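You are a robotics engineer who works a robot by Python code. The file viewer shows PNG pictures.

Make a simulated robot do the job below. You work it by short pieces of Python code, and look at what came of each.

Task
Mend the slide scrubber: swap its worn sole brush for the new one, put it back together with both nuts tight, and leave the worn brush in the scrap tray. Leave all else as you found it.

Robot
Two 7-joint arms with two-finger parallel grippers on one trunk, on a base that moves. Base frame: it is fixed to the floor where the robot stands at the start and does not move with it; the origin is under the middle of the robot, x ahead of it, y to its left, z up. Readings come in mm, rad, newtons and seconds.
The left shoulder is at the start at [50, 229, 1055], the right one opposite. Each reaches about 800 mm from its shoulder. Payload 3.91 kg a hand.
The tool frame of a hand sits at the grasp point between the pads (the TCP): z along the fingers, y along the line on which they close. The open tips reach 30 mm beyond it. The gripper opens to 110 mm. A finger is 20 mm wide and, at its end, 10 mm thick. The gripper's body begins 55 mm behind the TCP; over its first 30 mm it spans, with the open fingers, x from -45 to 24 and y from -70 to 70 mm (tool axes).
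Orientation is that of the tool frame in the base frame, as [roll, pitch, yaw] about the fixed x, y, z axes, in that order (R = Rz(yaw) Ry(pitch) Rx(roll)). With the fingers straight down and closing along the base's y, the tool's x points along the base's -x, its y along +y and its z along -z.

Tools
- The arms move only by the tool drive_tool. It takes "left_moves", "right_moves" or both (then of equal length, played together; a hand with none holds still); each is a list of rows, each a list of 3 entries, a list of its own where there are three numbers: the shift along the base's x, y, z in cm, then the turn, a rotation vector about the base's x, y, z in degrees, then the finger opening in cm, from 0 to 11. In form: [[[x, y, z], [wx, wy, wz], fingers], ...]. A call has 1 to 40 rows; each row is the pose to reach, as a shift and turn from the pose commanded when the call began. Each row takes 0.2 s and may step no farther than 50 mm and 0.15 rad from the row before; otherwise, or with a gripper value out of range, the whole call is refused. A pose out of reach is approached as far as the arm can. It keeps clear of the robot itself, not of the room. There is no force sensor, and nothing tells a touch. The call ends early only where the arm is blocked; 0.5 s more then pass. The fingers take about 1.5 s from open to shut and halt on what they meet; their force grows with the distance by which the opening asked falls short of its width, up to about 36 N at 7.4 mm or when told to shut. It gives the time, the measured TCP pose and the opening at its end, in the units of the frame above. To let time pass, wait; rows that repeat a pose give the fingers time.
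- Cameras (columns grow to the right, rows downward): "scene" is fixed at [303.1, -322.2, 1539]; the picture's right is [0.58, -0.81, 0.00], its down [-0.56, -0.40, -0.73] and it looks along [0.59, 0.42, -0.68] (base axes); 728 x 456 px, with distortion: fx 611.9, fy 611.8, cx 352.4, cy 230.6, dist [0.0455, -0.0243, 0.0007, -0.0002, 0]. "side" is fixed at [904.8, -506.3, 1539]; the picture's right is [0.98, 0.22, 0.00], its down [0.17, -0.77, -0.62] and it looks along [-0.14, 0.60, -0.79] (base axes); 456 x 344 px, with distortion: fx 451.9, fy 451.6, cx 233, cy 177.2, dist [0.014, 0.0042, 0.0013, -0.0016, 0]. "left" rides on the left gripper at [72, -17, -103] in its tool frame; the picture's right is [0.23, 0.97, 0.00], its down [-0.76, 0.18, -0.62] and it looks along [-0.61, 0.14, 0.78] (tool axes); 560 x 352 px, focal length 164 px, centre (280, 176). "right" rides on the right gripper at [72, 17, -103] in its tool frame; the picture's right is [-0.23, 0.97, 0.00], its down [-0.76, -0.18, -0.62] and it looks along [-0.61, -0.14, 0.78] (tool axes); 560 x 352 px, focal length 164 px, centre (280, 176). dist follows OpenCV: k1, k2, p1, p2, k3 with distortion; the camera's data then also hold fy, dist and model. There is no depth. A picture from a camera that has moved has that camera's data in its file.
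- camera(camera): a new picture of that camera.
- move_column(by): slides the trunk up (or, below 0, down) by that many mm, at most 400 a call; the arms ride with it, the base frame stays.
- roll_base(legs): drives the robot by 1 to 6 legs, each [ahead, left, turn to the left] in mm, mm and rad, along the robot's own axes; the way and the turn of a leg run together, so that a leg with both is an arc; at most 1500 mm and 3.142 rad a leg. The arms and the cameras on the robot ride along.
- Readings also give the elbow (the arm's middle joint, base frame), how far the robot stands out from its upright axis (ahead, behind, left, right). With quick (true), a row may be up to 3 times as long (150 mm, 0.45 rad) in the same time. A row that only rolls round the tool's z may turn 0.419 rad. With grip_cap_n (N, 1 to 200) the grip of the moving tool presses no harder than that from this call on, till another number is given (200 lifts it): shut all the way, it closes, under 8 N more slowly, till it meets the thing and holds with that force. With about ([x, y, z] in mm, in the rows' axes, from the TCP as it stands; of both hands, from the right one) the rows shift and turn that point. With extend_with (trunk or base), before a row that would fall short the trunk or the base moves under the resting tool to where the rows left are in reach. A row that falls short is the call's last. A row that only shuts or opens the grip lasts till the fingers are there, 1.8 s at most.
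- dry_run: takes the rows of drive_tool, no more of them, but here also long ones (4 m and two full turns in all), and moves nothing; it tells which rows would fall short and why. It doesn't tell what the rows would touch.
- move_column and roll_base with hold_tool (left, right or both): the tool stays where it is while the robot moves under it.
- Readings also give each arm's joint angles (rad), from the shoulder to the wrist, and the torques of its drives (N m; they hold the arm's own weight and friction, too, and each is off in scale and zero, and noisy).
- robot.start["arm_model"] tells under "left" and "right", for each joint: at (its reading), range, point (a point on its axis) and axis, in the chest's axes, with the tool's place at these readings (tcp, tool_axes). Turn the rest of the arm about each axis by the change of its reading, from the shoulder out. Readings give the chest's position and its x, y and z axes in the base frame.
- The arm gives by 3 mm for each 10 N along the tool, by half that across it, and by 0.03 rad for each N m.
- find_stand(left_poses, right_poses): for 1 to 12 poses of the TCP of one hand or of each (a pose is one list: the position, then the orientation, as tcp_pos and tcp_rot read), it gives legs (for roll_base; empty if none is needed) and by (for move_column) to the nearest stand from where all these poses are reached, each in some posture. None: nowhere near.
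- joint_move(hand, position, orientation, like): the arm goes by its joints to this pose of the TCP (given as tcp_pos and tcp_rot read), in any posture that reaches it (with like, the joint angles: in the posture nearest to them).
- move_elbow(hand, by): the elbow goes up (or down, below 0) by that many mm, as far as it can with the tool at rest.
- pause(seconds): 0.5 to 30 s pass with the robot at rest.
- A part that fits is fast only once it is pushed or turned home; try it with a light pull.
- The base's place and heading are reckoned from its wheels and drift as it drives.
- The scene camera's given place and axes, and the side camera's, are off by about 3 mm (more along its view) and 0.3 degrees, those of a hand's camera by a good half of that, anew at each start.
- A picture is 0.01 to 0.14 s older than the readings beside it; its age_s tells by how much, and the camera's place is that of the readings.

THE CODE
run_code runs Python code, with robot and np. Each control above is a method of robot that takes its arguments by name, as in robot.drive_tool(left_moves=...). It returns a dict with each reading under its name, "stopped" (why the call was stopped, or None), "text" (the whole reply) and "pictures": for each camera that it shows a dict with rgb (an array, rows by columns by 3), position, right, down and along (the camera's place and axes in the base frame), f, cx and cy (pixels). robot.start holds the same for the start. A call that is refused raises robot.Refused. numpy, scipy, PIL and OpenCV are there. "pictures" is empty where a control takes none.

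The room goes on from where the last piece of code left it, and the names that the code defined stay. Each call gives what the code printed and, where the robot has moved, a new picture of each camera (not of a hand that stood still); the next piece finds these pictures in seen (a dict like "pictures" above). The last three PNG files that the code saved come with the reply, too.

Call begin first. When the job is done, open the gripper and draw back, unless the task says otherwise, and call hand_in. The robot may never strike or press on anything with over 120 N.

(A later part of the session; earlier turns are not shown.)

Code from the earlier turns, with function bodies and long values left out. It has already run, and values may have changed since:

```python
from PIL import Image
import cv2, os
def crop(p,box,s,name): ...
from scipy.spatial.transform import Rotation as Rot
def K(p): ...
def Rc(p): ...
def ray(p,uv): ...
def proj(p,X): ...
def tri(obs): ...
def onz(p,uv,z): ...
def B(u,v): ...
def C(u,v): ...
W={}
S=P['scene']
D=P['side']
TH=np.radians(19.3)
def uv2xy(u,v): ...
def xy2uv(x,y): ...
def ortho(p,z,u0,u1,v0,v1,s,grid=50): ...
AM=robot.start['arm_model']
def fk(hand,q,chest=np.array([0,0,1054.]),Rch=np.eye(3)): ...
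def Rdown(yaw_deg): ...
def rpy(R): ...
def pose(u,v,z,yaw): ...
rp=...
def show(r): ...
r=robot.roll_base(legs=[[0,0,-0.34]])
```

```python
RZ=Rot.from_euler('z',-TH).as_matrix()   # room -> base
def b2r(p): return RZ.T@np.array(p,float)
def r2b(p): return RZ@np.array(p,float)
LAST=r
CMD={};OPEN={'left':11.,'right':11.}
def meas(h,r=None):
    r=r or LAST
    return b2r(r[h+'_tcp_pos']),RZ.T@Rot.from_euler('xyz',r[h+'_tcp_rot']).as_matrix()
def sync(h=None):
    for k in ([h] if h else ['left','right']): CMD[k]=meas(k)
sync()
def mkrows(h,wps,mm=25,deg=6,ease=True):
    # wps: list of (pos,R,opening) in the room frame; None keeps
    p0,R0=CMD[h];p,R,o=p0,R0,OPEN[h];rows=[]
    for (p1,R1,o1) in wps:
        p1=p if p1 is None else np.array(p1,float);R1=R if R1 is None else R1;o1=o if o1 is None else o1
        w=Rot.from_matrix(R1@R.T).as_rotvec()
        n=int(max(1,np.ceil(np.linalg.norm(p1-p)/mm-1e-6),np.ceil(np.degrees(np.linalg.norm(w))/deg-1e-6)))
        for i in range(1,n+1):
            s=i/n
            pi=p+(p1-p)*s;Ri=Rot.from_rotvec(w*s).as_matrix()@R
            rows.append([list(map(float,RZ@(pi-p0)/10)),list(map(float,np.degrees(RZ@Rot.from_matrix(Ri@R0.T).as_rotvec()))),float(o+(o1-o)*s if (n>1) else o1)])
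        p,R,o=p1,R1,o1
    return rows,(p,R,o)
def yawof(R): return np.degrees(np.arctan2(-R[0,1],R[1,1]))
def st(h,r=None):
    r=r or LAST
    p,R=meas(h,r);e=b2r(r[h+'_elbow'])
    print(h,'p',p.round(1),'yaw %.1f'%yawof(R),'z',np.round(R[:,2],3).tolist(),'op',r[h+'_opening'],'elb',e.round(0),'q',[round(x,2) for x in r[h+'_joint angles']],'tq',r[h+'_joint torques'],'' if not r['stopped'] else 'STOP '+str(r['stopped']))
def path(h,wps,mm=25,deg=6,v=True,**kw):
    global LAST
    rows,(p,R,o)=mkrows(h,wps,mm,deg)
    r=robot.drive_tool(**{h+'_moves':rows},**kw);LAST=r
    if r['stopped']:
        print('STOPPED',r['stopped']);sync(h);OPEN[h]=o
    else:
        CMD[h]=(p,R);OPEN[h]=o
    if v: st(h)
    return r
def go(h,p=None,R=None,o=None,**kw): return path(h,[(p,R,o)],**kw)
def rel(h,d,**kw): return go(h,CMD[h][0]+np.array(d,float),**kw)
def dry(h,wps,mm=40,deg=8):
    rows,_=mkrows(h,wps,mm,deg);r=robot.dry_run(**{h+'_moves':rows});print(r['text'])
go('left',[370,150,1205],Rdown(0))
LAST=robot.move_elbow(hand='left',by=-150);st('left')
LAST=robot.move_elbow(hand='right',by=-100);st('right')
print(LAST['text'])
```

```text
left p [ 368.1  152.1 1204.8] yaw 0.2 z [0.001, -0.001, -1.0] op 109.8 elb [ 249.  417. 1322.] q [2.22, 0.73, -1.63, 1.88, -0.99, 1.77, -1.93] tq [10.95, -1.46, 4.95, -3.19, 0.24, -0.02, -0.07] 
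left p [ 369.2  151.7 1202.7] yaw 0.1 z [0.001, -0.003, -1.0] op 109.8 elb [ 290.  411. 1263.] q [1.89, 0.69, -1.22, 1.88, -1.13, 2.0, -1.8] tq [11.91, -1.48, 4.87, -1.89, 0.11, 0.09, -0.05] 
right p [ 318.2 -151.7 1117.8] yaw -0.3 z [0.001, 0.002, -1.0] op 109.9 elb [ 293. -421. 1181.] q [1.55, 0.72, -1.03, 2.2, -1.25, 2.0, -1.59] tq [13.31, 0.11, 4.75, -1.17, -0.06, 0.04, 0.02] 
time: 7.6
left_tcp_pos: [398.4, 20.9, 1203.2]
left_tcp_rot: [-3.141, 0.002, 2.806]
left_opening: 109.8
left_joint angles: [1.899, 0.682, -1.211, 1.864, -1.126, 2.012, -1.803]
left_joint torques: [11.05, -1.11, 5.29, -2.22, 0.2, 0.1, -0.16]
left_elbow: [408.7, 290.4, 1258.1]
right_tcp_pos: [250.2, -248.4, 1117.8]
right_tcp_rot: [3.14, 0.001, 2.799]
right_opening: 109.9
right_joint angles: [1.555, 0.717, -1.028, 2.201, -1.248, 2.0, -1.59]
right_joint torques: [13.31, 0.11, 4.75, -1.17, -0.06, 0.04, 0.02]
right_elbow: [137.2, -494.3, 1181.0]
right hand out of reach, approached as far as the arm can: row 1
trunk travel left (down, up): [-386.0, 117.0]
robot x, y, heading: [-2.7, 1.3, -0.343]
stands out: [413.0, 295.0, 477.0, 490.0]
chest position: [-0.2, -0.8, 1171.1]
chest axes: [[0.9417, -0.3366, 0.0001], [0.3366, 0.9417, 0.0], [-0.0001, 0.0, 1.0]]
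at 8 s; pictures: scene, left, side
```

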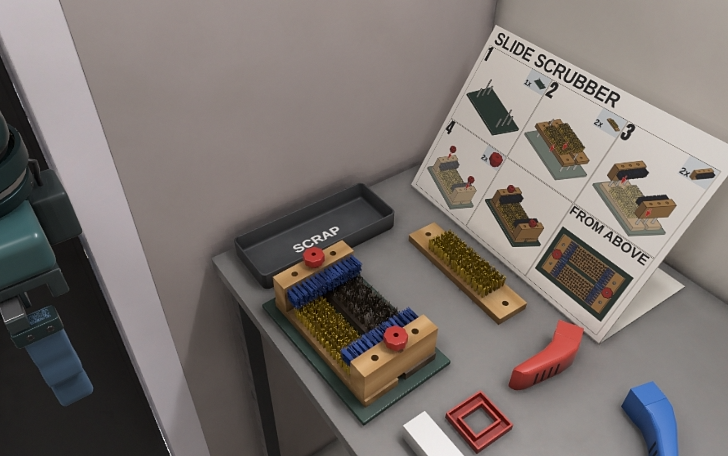

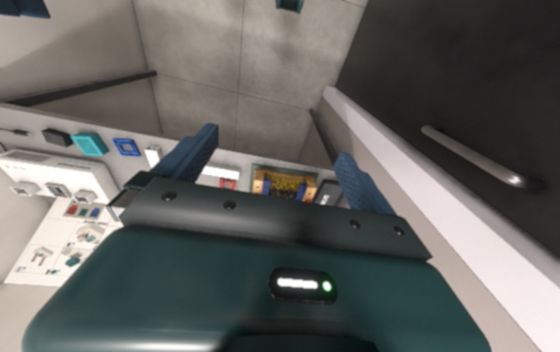

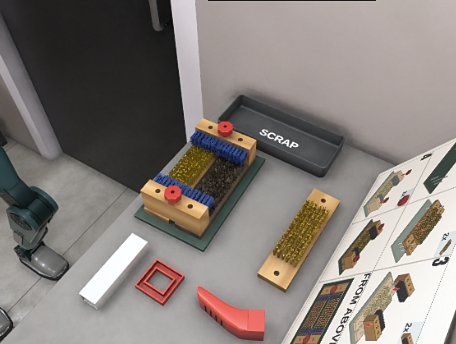

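```python
R1=robot.camera(camera='right')['pictures']['right'];L1=seen['left']
crop(R1,(0,0,560,352),2.3,'a.png');crop(L1,(0,0,380,352),3,'b.png')
for uv in [(172,27),(226,128),(247,178),(378,91),(388,68),(405,50)]: print('floor',uv,b2r(onz(R1,uv,0)))
for uv in [(154,213),(542,145),(250,197)]: print('tab',uv,b2r(onz(R1,uv,845)))
print(b2r(onz(L1,(157,73),0)),b2r(onz(L1,(122,0),0)),b2r(onz(L1,(328,88),0)))
```

```text
floor (172, 27) [  30.3 -692.     0. ]
floor (226, 128) [ 634.4 -653.9    0. ]
floor (247, 178) [1142.1 -674.5    0. ]
floor (378, 91) [637.4 454.2   0. ]
floor (388, 68) [514.3 498.6   0. ]
floor (405, 50) [442.6 581.7  -0. ]
tab (154, 213) [ 596.  -680.4  845. ]
tab (542, 145) [598.7 471.9 845. ]
tab (250, 197) [ 600.5 -319.4  845. ]
[ 637.4 -642.6    0. ] [ 311.9 -751.2    0. ] [457.3 526.    0. ]
at 8 s; pictures: a.png, b.png
```

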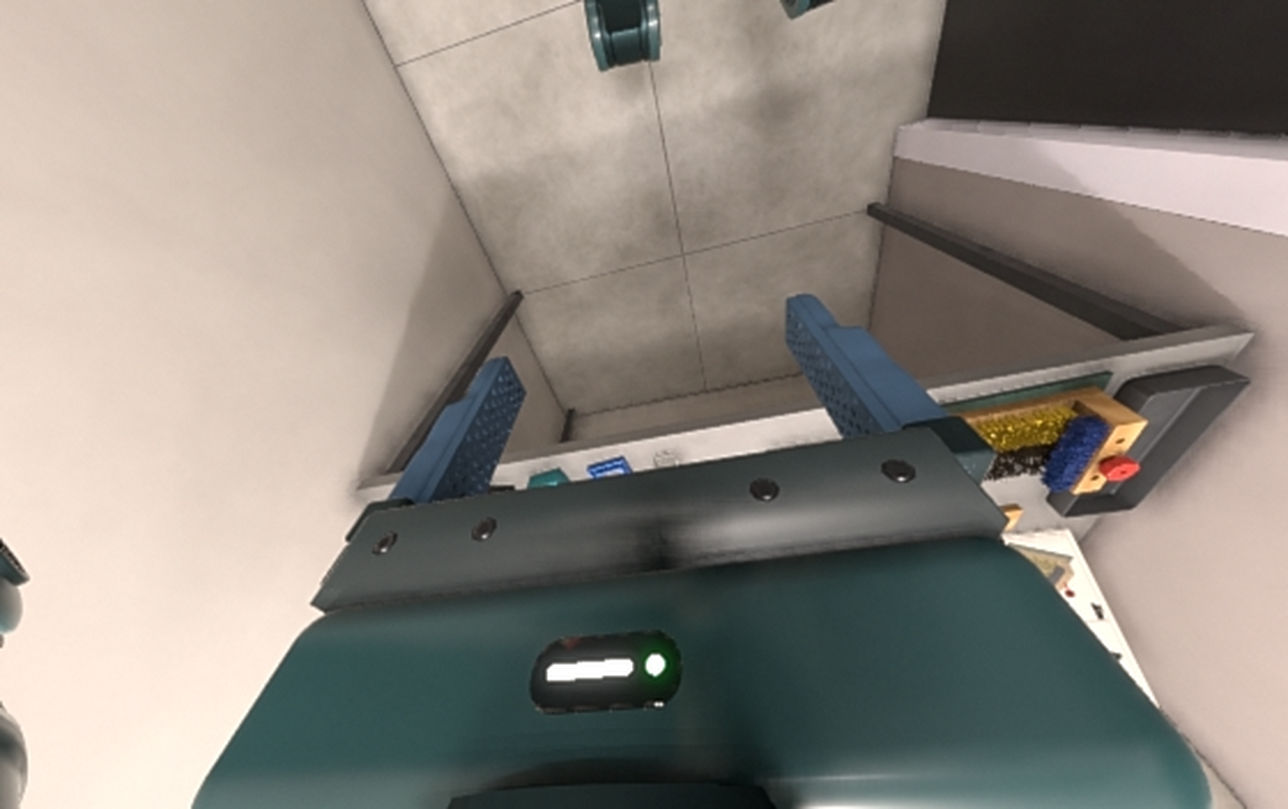

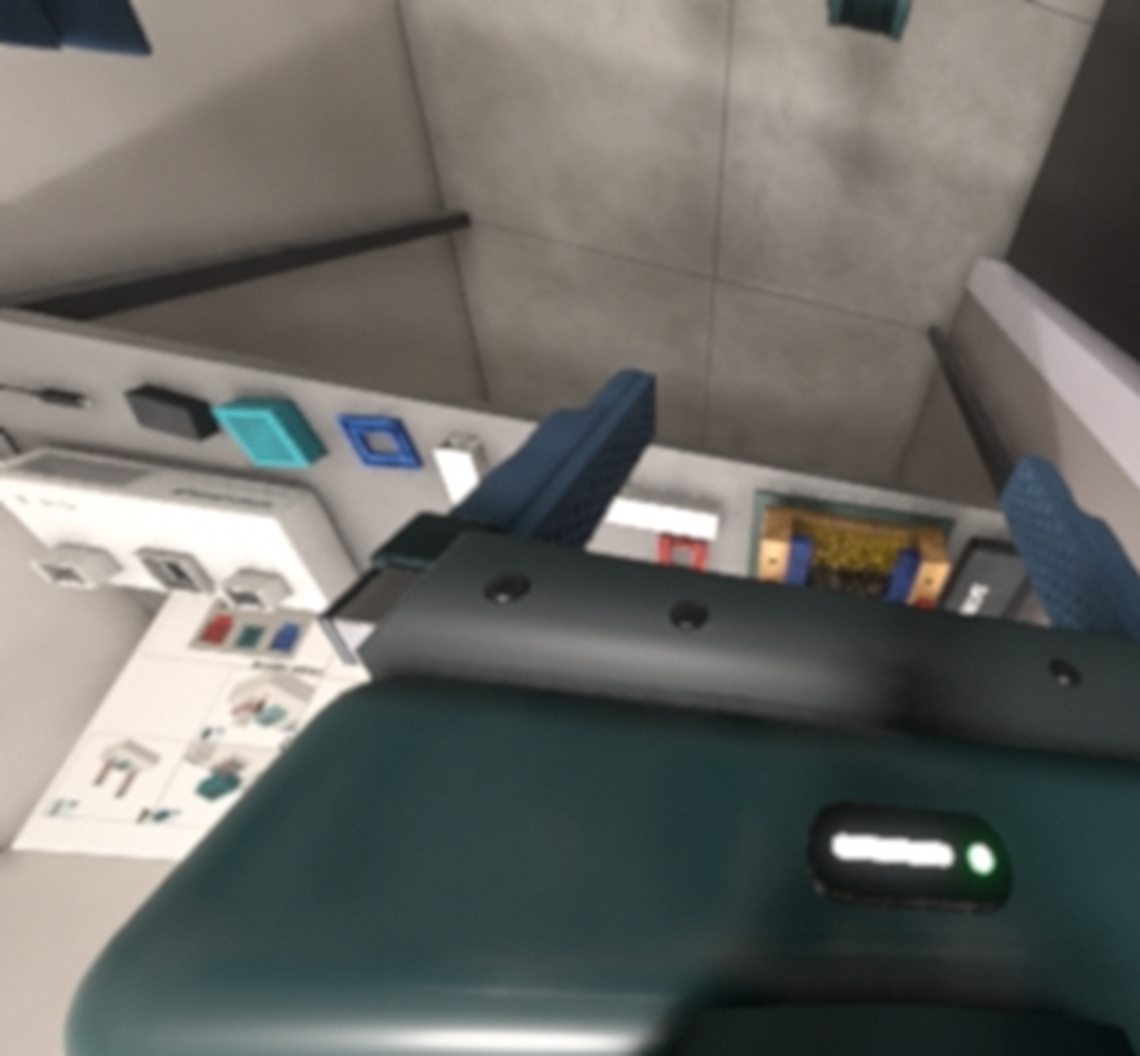

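```python
LAST=robot.roll_base(legs=[[120,-125,0],[240,0,0]]);print(LAST['text']);sync();st('left');st('right')
print(b2r(LAST['chest position']))
```

```text
time: 11.0
left_tcp_pos: [703.5, -225.3, 1203.8]
left_tcp_rot: [3.14, 0.003, 2.803]
left_opening: 109.8
left_joint angles: [1.906, 0.675, -1.208, 1.854, -1.121, 2.021, -1.803]
left_joint torques: [11.8, -0.88, 5.01, -2.3, 0.19, 0.12, -0.07]
left_elbow: [713.7, 43.6, 1257.5]
right_tcp_pos: [554.1, -492.8, 1118.0]
right_tcp_rot: [3.14, 0.0, 2.796]
right_opening: 109.9
right_joint angles: [1.564, 0.712, -1.023, 2.194, -1.236, 2.007, -1.587]
right_joint torques: [13.71, 0.72, 4.78, -1.22, -0.08, 0.05, -0.03]
right_elbow: [442.6, -734.4, 1178.0]
trunk travel left (down, up): [-386.0, 117.0]
robot x, y, heading: [303.9, -244.6, -0.346]
stands out: [413.0, 295.0, 476.0, 489.0]
chest position: [305.4, -243.9, 1166.2]
chest axes: [[0.9408, -0.339, -0.0004], [0.339, 0.9408, 0.0], [0.0003, -0.0001, 1.0]]
left p [ 738.4   19.9 1203.8] yaw -0.1 z [0.003, 0.002, -1.0] op 109.8 elb [ 659.  277. 1258.] q [1.91, 0.68, -1.21, 1.85, -1.12, 2.02, -1.8] tq [11.8, -0.88, 5.01, -2.3, 0.19, 0.12, -0.07] 
right p [ 685.8 -282.  1118. ] yaw -0.5 z [0.0, 0.002, -1.0] op 109.9 elb [ 660. -547. 1178.] q [1.56, 0.71, -1.02, 2.19, -1.24, 2.01, -1.59] tq [13.71, 0.72, 4.78, -1.22, -0.08, 0.05, -0.03] 
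[ 368.8 -129.3 1166.2]
at 11 s; pictures: scene, right, left, side
```

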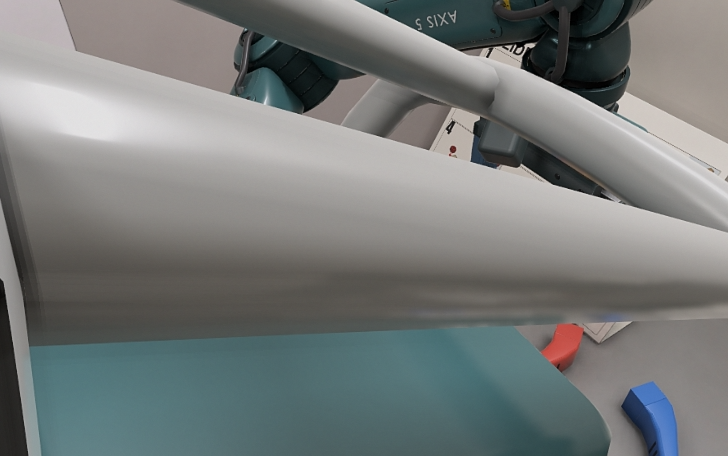

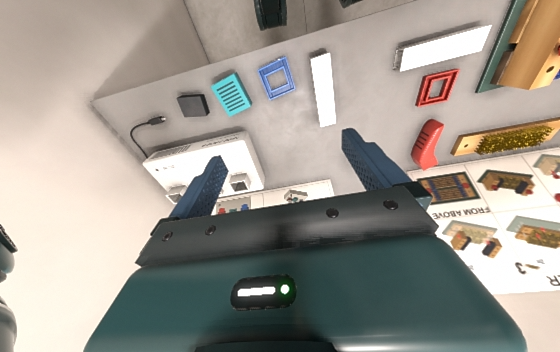

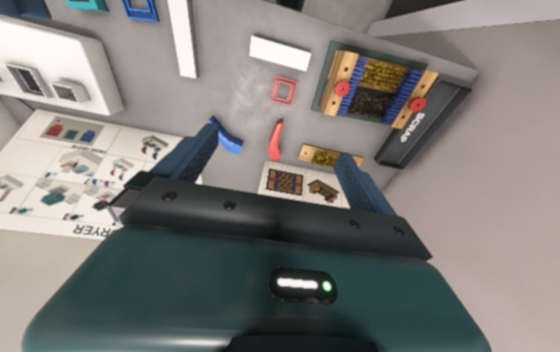

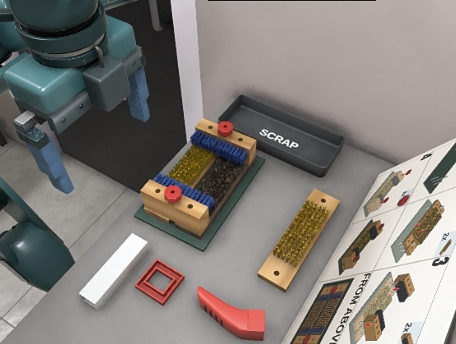

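```python
PICS={}
def snap(cam,name=None):
    global LAST
    r=robot.camera(camera=cam);p=r['pictures'][cam]
    q=dict(p)
    for k in ('position','right','down','along'): q[k]=b2r(p[k])   # room frame
    if 'left_tcp_pos' in r:
        q['left']=meas('left',r);q['rightp']=meas('right',r)
    if name: PICS[name]=q
    return q
go('left',[750,120,1110],Rdown(0))
go('left',[760,220,1060],Rdown(0))
p=snap('left','L1');crop(p,(100,0,460,220),3.5,'a.png')
print(p.keys())
```

```text
left p [ 746.4  121.3 1109.5] yaw -0.1 z [0.003, -0.001, -1.0] op 109.8 elb [ 583.  358. 1217.] q [1.86, 1.06, -1.45, 2.04, -1.27, 1.83, -2.11] tq [9.86, -2.27, 4.98, -1.6, 0.11, 0.09, -0.08] 
left p [ 758.6  222.8 1061.6] yaw -0.1 z [0.003, -0.001, -1.0] op 109.8 elb [ 518.  392. 1189.] q [1.74, 1.31, -1.48, 1.98, -1.43, 1.78, -2.45] tq [9.07, -1.85, 5.77, -0.4, 0.05, 0.18, -0.1] 
dict_keys(['position', 'right', 'down', 'along', 'f', 'cx', 'cy', 'age_s', 'rgb'])
at 14 s; pictures: scene, left, side, a.png
```

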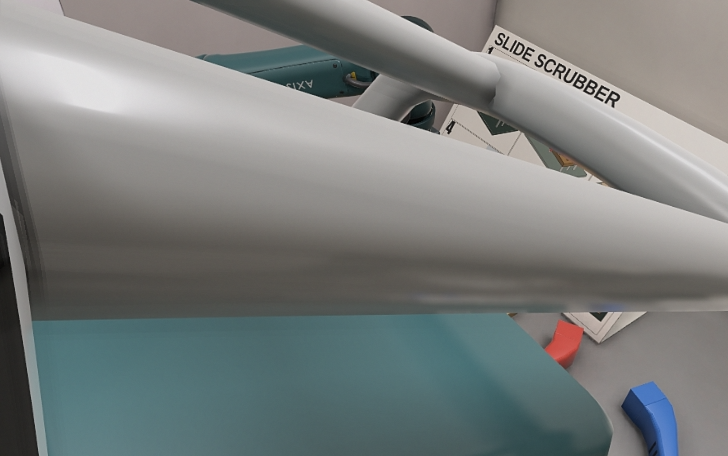

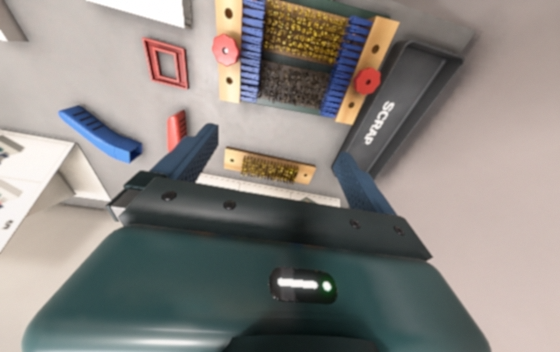

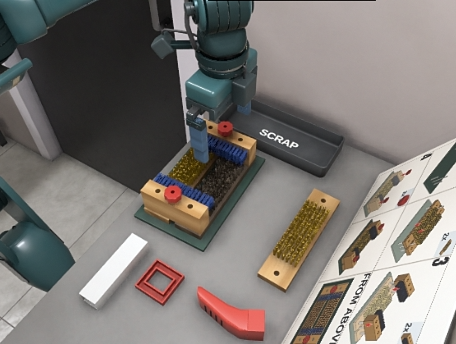

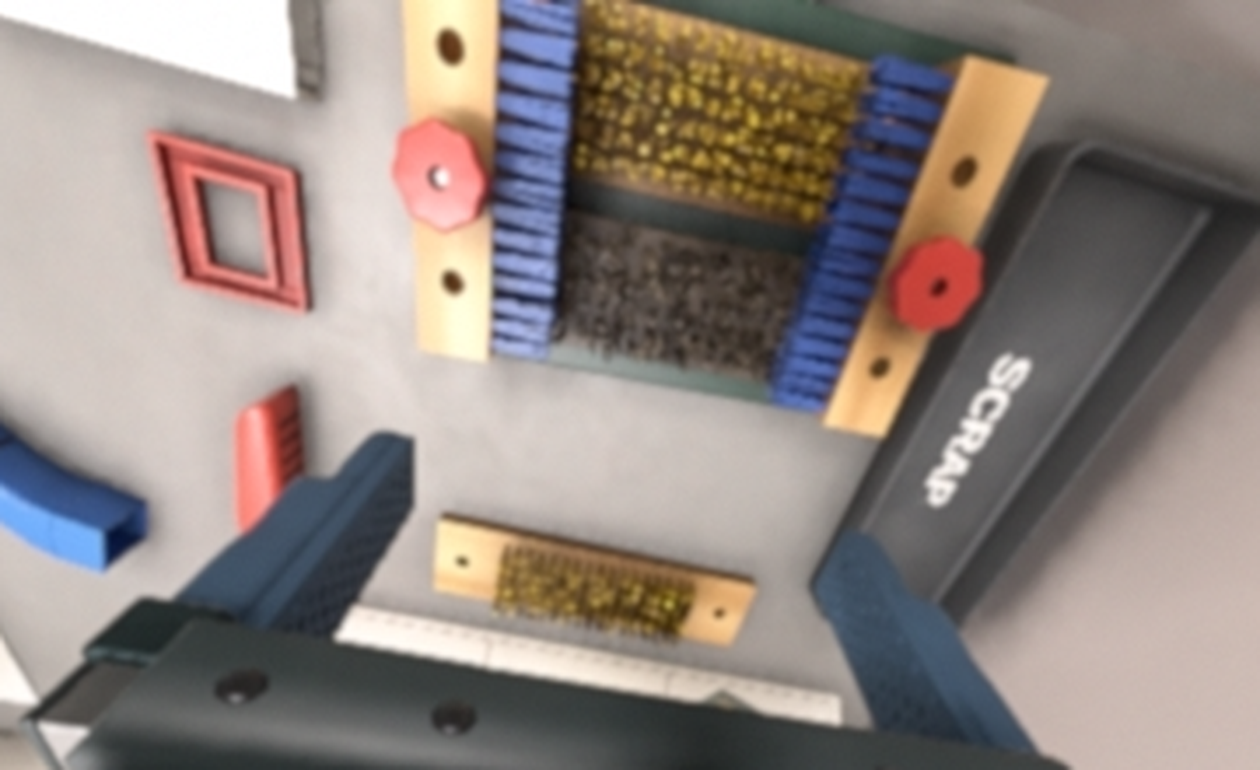

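```python
def fine(h,p,R,n=2,tol=0.4,v=True):
    p=np.array(p,float)
    for i in range(n):
        pm,Rm=meas(h)
        dR=R@Rm.T
        if np.linalg.norm(p-pm)<tol and np.degrees(np.linalg.norm(Rot.from_matrix(dR).as_rotvec()))<0.15: break
        pc,Rc_=CMD[h]
        go(h,pc+(p-pm),dR@Rc_,v=False)
    CMD[h]=(p,R)
    if v: st(h)
def view(name,h,p,yaw):
    go(h,p,Rdown(yaw),v=False);
    global LAST
    LAST=robot.pause(seconds=0.5);st(h)
    return snap(h,name)
fine('left',[760,220,1060],Rdown(0))
view('L2','left',[720,230,1020],0)
view('L3','left',[720,150,1010],0)
view('L4','left',[700,170,1020],80)
view('L5','left',[700,260,1020],100)
view('L6','left',[690,230,1020],180)
def sheet(names,fn,box=(0,0,560,240),s=1.2,cols=2):
    ims=[np.array(Image.fromarray(PICS[n]['rgb']).crop(box).resize((int((box[2]-box[0])*s),int((box[3]-box[1])*s)),Image.LANCZOS)) for n in names]
    while len(ims)%cols: ims.append(ims[0]*0)
    Image.fromarray(np.vstack([np.hstack(ims[i:i+cols]) for i in range(0,len(ims),cols)])).save(fn)
sheet(['L2','L3','L4','L5','L6'],'a.png')
```

```text
left p [ 760.8  217.8 1059. ] yaw 0.2 z [-0.008, -0.001, -1.0] op 109.8 elb [ 523.  392. 1187.] q [1.73, 1.3, -1.48, 1.97, -1.43, 1.78, -2.44] tq [9.18, -0.89, 5.86, -0.99, 0.2, 0.17, -0.09] 
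left p [ 719.5  229.3 1020.4] yaw 0.4 z [-0.008, -0.002, -1.0] op 109.8 elb [ 478.  405. 1173.] q [1.65, 1.45, -1.51, 2.13, -1.48, 1.69, -2.44] tq [7.35, -0.98, 6.12, -0.69, 0.16, 0.09, -0.03] 
left p [ 720.5  150.3 1010.5] yaw 0.2 z [-0.006, -0.002, -1.0] op 109.8 elb [ 538.  390. 1180.] q [1.61, 1.25, -1.51, 2.22, -1.5, 1.64, -2.16] tq [8.01, 0.09, 5.09, -0.55, 0.18, 0.06, -0.09] 
left p [ 699.6  169.  1018.7] yaw 80.0 z [0.003, -0.007, -1.0] op 109.8 elb [ 505.  398. 1175.] q [1.58, 1.36, -1.44, 2.29, -1.48, 1.67, -0.81] tq [7.02, -0.37, 5.11, -0.89, 0.16, 0.09, -0.1] 
left p [ 700.8  261.4 1019.8] yaw 100.0 z [0.003, -0.011, -1.0] op 109.8 elb [ 441.  409. 1174.] q [1.55, 1.58, -1.42, 2.15, -1.49, 1.67, -0.81] tq [5.51, 0.26, 5.49, -1.07, 0.16, -0.03, -0.09] 
left p [ 691.3  228.9 1018.7] yaw 179.9 z [0.011, 0.002, -1.0] op 109.8 elb [ 449.  406. 1176.] q [1.48, 1.55, -1.34, 2.25, -1.5, 1.67, 0.72] tq [5.33, 1.46, 5.18, -0.71, 0.04, 0.04, -0.06]
at 28 s; pictures: scene, left, side, a.png
```

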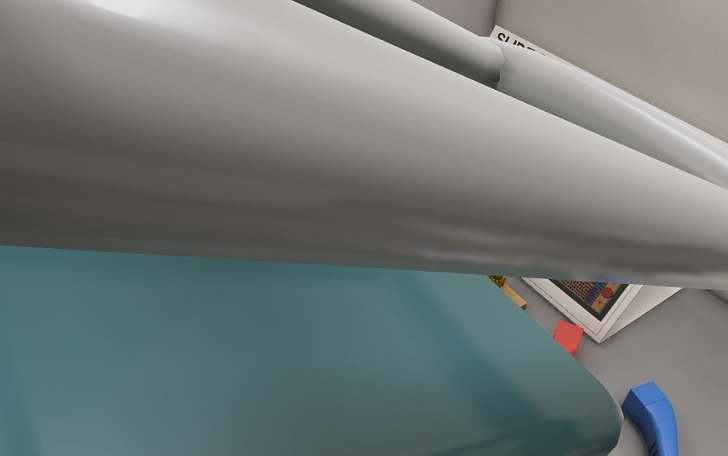

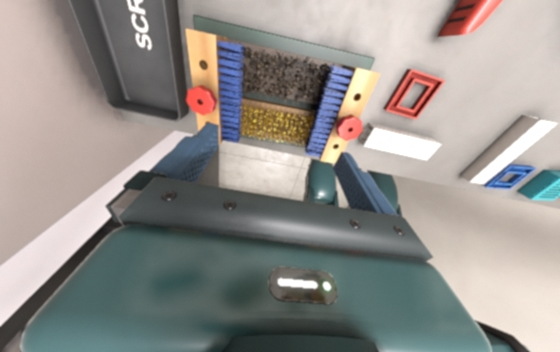

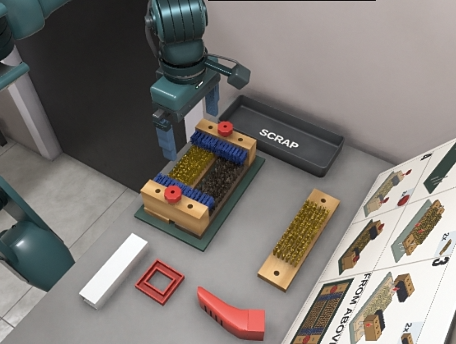

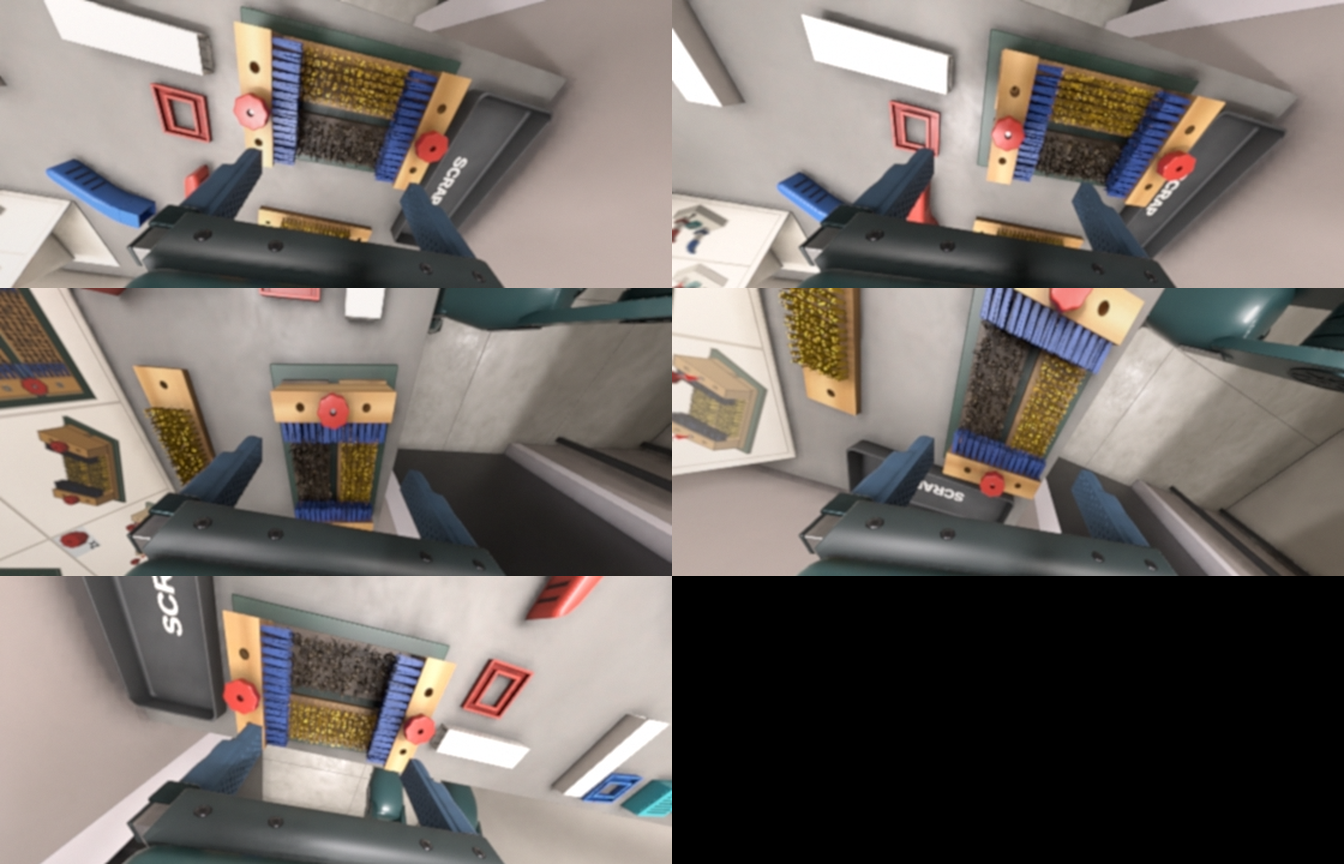

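```python
print(LAST['chest position'],LAST['trunk travel left (down, up)'])
def rect(p,z,c,hu,hv,s):
    us=c[0]+hu-(np.arange(int(2*hu*s))+.5)/s;vs=c[1]+hv-(np.arange(int(2*hv*s))+.5)/s
    U,V=np.meshgrid(us,vs,indexing='ij')
    X=np.stack([U.ravel(),V.ravel(),np.full(U.size,z)],1)
    uv=proj(p,X).astype(np.float32).reshape(*U.shape,2)
    return cv2.remap(p['rgb'],uv[...,0],uv[...,1],cv2.INTER_CUBIC).copy(),U,V
def rectg(p,z,c,hu,hv,s,grid=20,marks=()):
    im,U,V=rect(p,z,c,hu,hv,s);ov=im.copy()
    for u in np.arange(np.ceil((c[0]-hu)/grid)*grid,c[0]+hu,grid):
        r=int(round((c[0]+hu-u)*s-.5));cv2.line(ov,(0,r),(im.shape[1],r),(0,255,255),1);cv2.putText(im,str(int(u)),(2,r-2),0,0.4,(255,255,0),1);cv2.putText(ov,str(int(u)),(2,r-2),0,0.4,(255,255,0),1)
    for v in np.arange(np.ceil((c[1]-hv)/grid)*grid,c[1]+hv,grid):
        k=int(round((c[1]+hv-v)*s-.5));cv2.line(ov,(k,0),(k,im.shape[0]),(0,255,255),1);cv2.putText(im,str(int(v)),(k+2,12),0,0.4,(255,255,0),1);cv2.putText(ov,str(int(v)),(k+2,12),0,0.4,(255,255,0),1)
    im=cv2.addWeighted(im,0.65,ov,0.35,0)
    for m in marks:
        cv2.drawMarker(im,(int(round((c[1]+hv-m[1])*s-.5)),int(round((c[0]+hu-m[0])*s-.5))),(0,255,0),cv2.MARKER_CROSS,10,1)
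    return im
def tile(ims,fn,cols=2):
    ims=list(ims)
    while len(ims)%cols: ims.append(ims[0]*0)
    Image.fromarray(np.vstack([np.hstack(ims[i:i+cols]) for i in range(0,len(ims),cols)])).save(fn)
tile([rectg(PICS[n],916,(700,230),85,135,2.4) for n in ['L1','L2','L3','L4','L5','L6']],'a.png')
```

```text
[305.3, -243.8, 1172.6] [-393.0, 110.0]
at 28 s; pictures: a.png
```

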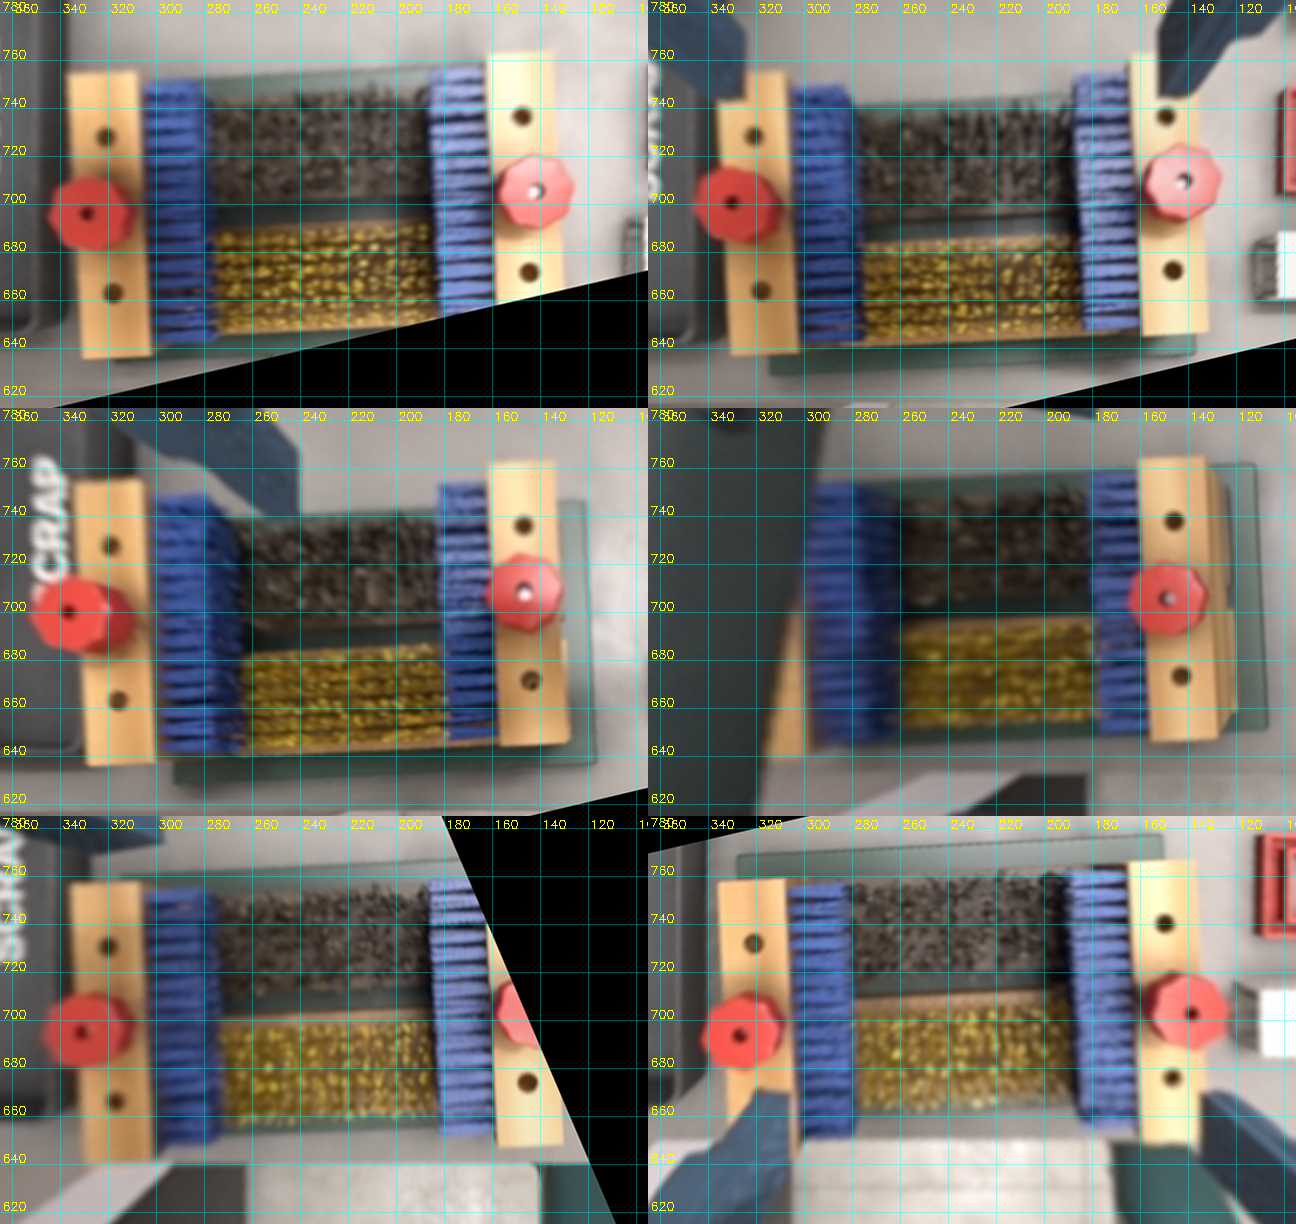

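```python
from scipy.optimize import least_squares
from scipy import ndimage as ndi
def hole(p,X,rad=9,s=4,ch=0):
    c=np.array(X[:2],float)
    for it in range(3):
        im,U,V=rect(p,X[2],c,rad,rad,s)
        g=ndi.gaussian_filter(im[...,ch].astype(float),1.5)
        rr=np.hypot(U-c[0],V-c[1])
        bg=np.median(g[(rr>rad*0.7)&(rr<rad)]);mn=g[rr<rad*0.8].min()
        if bg-mn<25: return None
        w=np.clip((bg-g)/(bg-mn),0,1);w=np.clip((w-0.35)/0.3,0,1)*(rr<rad*0.85)
        lab,n=ndi.label(w>0)
        k=lab[np.unravel_index(np.argmin(np.where(rr<rad*0.8,g,999)),g.shape)];w=w*(lab==k)
        c=np.array([(w*U).sum(),(w*V).sum()])/w.sum()
    return proj(p,[c[0],c[1],X[2]])[0],c,2*np.sqrt(w.sum()/s/s/np.pi)
F={'Lh1':[664,318,916],'Lh2':[729,321,916],'Rh1':[672,145,916],'Rh2':[737,148,916],'newL':[911,319,858],'newR':[908,145,858],'nutL':[696,319.5,934],'nutR':[705,146,934]}
vis={'L1':['Lh1','Lh2','Rh1','Rh2','newL','newR','nutL'],'L2':['Lh1','Lh2','Rh1','Rh2','nutL'],'L3':['Lh1','Lh2','Rh1','Rh2','nutL'],'L4':['Rh1','Rh2','newR'],'L5':['Lh1','Lh2','Rh1','newL','nutL'],'L6':['Lh2','Rh1','Rh2','nutL','nutR']}
OBS=[]
for n,ks in vis.items():
    for k in ks:
        h=hole(PICS[n],F[k])
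        if h is None: print('none',n,k);continue
        print(n,k,h[1],round(h[2],1));OBS.append((n,k,h[0]))
def corr(p,d):
    # d: shift (mm) and turn (deg) in the camera's own axes
    R=Rc(p);q=dict(p);q['position']=np.array(p['position'])+R.T@d[:3]
    R2=Rot.from_rotvec(np.radians(d[3:6])).as_matrix().T@R
    q['right'],q['down'],q['along']=R2;return q
def bundle(OBS,F,cams):
    ks=sorted({o[1] for o in OBS})
    def res(x):
        out=[]
        for n,k,uv in OBS:
            ci=cams.index(n[0]);q=corr(PICS[n],x[ci*6:ci*6+6]);X=x[len(cams)*6+3*ks.index(k):][:3]
            out+=list((proj(q,X)[0]-uv)/0.4)
        for ci in range(len(cams)):
            out+=list(x[ci*6:ci*6+3]/1.5)+list(x[ci*6+3:ci*6+6]/0.2)
        return np.array(out)
    x0=np.r_[np.zeros(6*len(cams)),np.ravel([F[k] for k in ks])]
    s=least_squares(res,x0,loss='soft_l1');x=s.x
    r=res(x)[:2*len(OBS)].reshape(-1,2)*0.4
    print('rms px',np.sqrt((r**2).mean()))
    for o,e in zip(OBS,r):
        if np.abs(e).max()>0.6: print('  ',o[0],o[1],e.round(2).tolist())
    cal={c:x[i*6:i*6+6] for i,c in enumerate(cams)}
    G={k:x[len(cams)*6+3*i:][:3] for i,k in enumerate(ks)}
    print({c:np.round(v,2).tolist() for c,v in cal.items()});
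    for k in G: print(k,G[k])
    return cal,G
OBS=[o for o in OBS if o[1]!='nutR']
CAL,G=bundle(OBS,F,['L'])
```

```text
L1 Lh1 [662.7 317.7] 7.9
L1 Lh2 [727.4 320.7] 7.8
L1 Rh1 [671.4 144.3] 7.8
L1 Rh2 [736.4 147.2] 7.2
L1 newL [907.4 318.3] 7.4
L1 newR [905.1 145.4] 6.9
L1 nutL [695.2 319.7] 5.3
L2 Lh1 [663.7 317.5] 7.7
L2 Lh2 [728.1 320.6] 7.3
L2 Rh1 [672.2 146.1] 7.7
L2 Rh2 [736.5 149. ] 7.1
L2 nutL [695.9 319.5] 5.1
L3 Lh1 [663.  315.5] 7.8
L3 Lh2 [727.3 318.6] 7.4
L3 Rh1 [671.4 143.9] 7.7
L3 Rh2 [735.8 146.7] 7.2
L3 nutL [695.4 317.9] 5.2
L4 Rh1 [673.3 142.7] 7.5
L4 Rh2 [737.7 145.6] 7.5
L4 newR [905.3 143.6] 7.4
L5 Lh1 [665.9 316.6] 6.9
L5 Lh2 [730.3 319.7] 7.3
L5 Rh1 [673.9 145. ] 8.0
L5 newL [908.6 317.8] 7.4
L5 nutL [697.9 319. ] 5.2
L6 Lh2 [731.8 320.8] 8.1
L6 Rh1 [675.9 146.4] 6.3
L6 Rh2 [740.1 149.5] 7.2
L6 nutL [699.5 319.7] 5.2
L6 nutR [707.8 147.7] 4.7
rms px 0.3844509279027828
   L1 Lh1 [-0.32, 0.87]
   L1 Lh2 [-0.33, 0.7]
   L1 Rh1 [0.99, 1.13]
   L1 Rh2 [0.74, 0.6]
   L1 nutL [-0.36, 0.84]
   L2 Rh1 [-0.29, -0.8]
{'L': [0.14, -0.21, 0.08, -0.23, -0.13, 0.09]}
Lh1 [664.4 319.7 911.8]
Lh2 [730.3 322.7 911.8]
Rh1 [672.6 144.5 911.5]
Rh2 [738.5 147.2 911.6]
newL [905.9 316.4 862.3]
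newR [907.3 144.5 856. ]
nutL [697.4 321.5 930.6]
at 28 s; pictures: none, as the robot has not moved
```

```python
# take the tool-fixed tilt out of the command
pc,Rc_=CMD['left']
go('left',[720,180,1040],Rdown(90)@Rot.from_rotvec([0,-0.009,0]).as_matrix());CMD['left']=(CMD['left'][0],Rdown(90))
go('right',[680,-200,1060],Rdown(0))
LAST=robot.move_column(by=-120,hold_tool='both');print(LAST['text']);st('left');st('right')
```

```text
left p [ 720.3  179.1 1037.8] yaw 89.9 z [0.006, 0.002, -1.0] op 109.8 elb [ 519.  394. 1170.] q [1.44, 1.32, -1.24, 2.2, -1.48, 1.75, -0.69] tq [7.43, 0.57, 5.38, -0.13, 0.05, 0.07, -0.16] 
right p [ 678.6 -199.4 1058.1] yaw -0.1 z [-0.0, -0.004, -1.0] op 109.9 elb [ 698. -494. 1193.] q [1.61, 0.5, -1.36, 2.19, -1.4, 1.74, -1.45] tq [14.76, 0.7, 5.45, -0.77, 0.0, 0.04, -0.06] 
time: 35.3
left_tcp_pos: [740.9, -69.9, 1038.0]
left_tcp_rot: [-3.136, 0.002, -1.91]
left_opening: 109.8
left_joint angles: [1.826, 1.211, -1.257, 2.037, -1.222, 2.012, -0.644]
left_joint torques: [8.05, -1.44, 4.81, -1.65, 0.04, -0.05, -0.08]
left_elbow: [639.0, 183.4, 1095.0]
right_tcp_pos: [574.8, -412.6, 1058.4]
right_tcp_rot: [-3.139, 0.002, 2.805]
right_opening: 109.9
right_joint angles: [1.855, 0.454, -1.19, 2.002, -1.105, 1.901, -1.473]
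right_joint torques: [13.33, 0.61, 4.82, -1.63, -0.17, -0.01, -0.01]
right_elbow: [492.4, -681.0, 1144.7]
trunk travel left (down, up): [-278.0, 225.0]
robot x, y, heading: [304.4, -244.8, -0.346]
stands out: [419.0, 295.0, 579.0, 413.0]
chest position: [305.0, -244.0, 1055.8]
chest axes: [[0.9408, -0.339, 0.0], [0.339, 0.9408, 0.0], [0.0, 0.0, 1.0]]
left p [ 722.4  178.9 1038. ] yaw 89.9 z [0.006, 0.002, -1.0] op 109.8 elb [ 542.  384. 1095.] q [1.83, 1.21, -1.26, 2.04, -1.22, 2.01, -0.64] tq [8.05, -1.44, 4.81, -1.65, 0.04, -0.05, -0.08] 
right p [ 678.9 -199.4 1058.4] yaw 0.0 z [0.002, -0.003, -1.0] op 109.9 elb [ 690. -480. 1145.] q [1.85, 0.45, -1.19, 2.0, -1.1, 1.9, -1.47] tq [13.33, 0.61, 4.82, -1.63, -0.17, -0.01, -0.01]
at 35 s; pictures: scene, right, left, side
```

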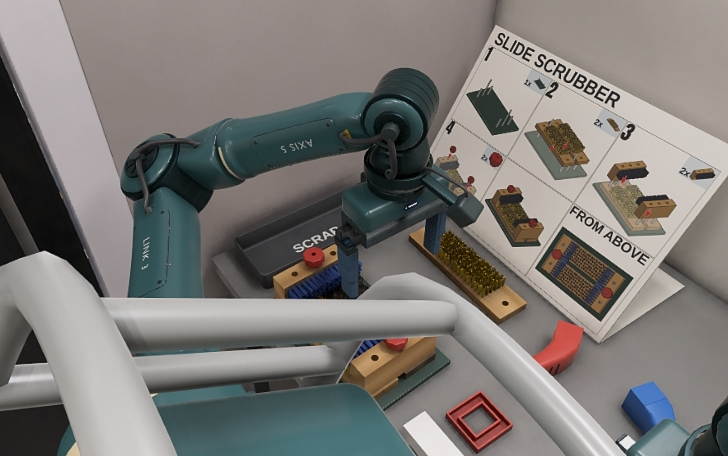

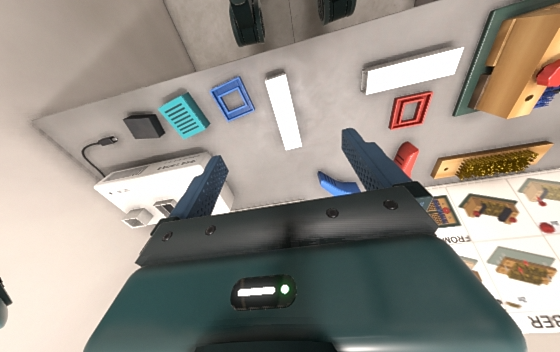

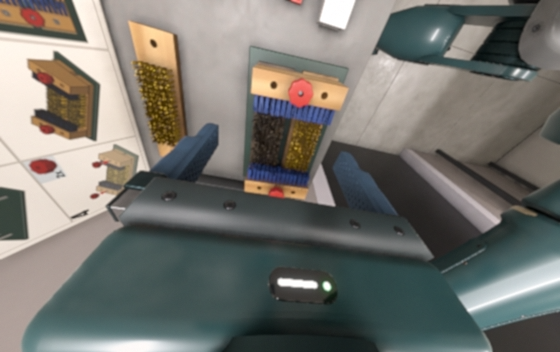

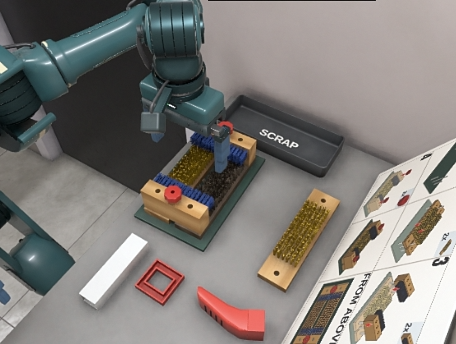

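```python
LAST=robot.move_elbow(hand='left',by=110);st('left')
fine('left',[720,180,1040],Rdown(90),n=0)
view('L7','left',[800,300,1030],90)
view('L8','left',[880,300,1000],90)
view('L9','left',[860,300,1050],180)
view('R1','right',[700,-20,1020],45)
view('R2','right',[700,80,1000],80)
view('R3','right',[690,100,1010],0)
sheet(['L7','L8','L9','R1','R2','R3'],'a.png')
```

```text
left p [ 719.7  178.4 1038.9] yaw 89.9 z [0.006, 0.002, -1.0] op 109.8 elb [ 484.  362. 1203.] q [2.85, 1.07, -2.49, 2.04, -1.01, 1.61, -0.84] tq [6.61, -6.25, 5.5, -3.18, 0.23, 0.13, -0.11] 
left p [ 719.7  178.4 1038.9] yaw 89.9 z [0.006, 0.002, -1.0] op 109.8 elb [ 484.  362. 1203.] q [2.85, 1.07, -2.49, 2.04, -1.01, 1.61, -0.84] tq [6.61, -6.25, 5.5, -3.18, 0.23, 0.13, -0.11] 
left p [ 799.   298.  1027.3] yaw 89.9 z [0.006, 0.002, -1.0] op 109.8 elb [ 517.  379. 1155.] q [2.46, 1.18, -2.22, 1.59, -1.26, 1.75, -1.23] tq [9.75, -7.29, 5.96, -1.89, 0.15, 0.01, -0.02] 
left p [881.6 298.5 996.6] yaw 90.0 z [0.005, 0.002, -1.0] op 109.8 elb [ 585.  342. 1165.] q [2.22, 0.95, -2.19, 1.25, -1.22, 1.62, -1.36] tq [12.86, -4.52, 5.39, -1.56, 0.11, 0.05, -0.08] 
left p [ 861.   298.9 1048.9] yaw 180.0 z [-0.003, 0.003, -1.0] op 109.8 elb [ 569.  344. 1185.] q [2.35, 0.95, -2.22, 1.26, -1.18, 1.73, 0.21] tq [11.1, -5.73, 5.39, -2.54, 0.14, 0.06, -0.12] 
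right p [ 696.8  -19.1 1017. ] yaw 44.7 z [0.006, -0.0, -1.0] op 109.9 elb [ 707. -312. 1160.] q [1.9, -0.09, -1.4, 1.54, -1.25, 1.71, -2.25] tq [14.69, 3.48, 5.76, -1.19, -0.07, 0.05, 0.01] 
right p [698.3  80.1 996.6] yaw 79.6 z [0.001, 0.003, -1.0] op 109.9 elb [ 664. -221. 1174.] q [2.01, -0.41, -1.57, 1.13, -1.13, 1.58, -3.0] tq [13.2, 5.88, 5.12, -1.76, -0.13, 0.06, 0.02] 
right p [701.2  82.6 999. ] yaw 71.3 z [0.004, 0.003, -1.0] op 109.9 elb [ 676. -220. 1167.] q [1.96, -0.41, -1.52, 1.12, -1.2, 1.63, -2.85] tq [14.64, 4.71, 5.06, -1.64, -0.09, 0.06, -0.04]
at 51 s; pictures: scene, right, left, side, a.png
```

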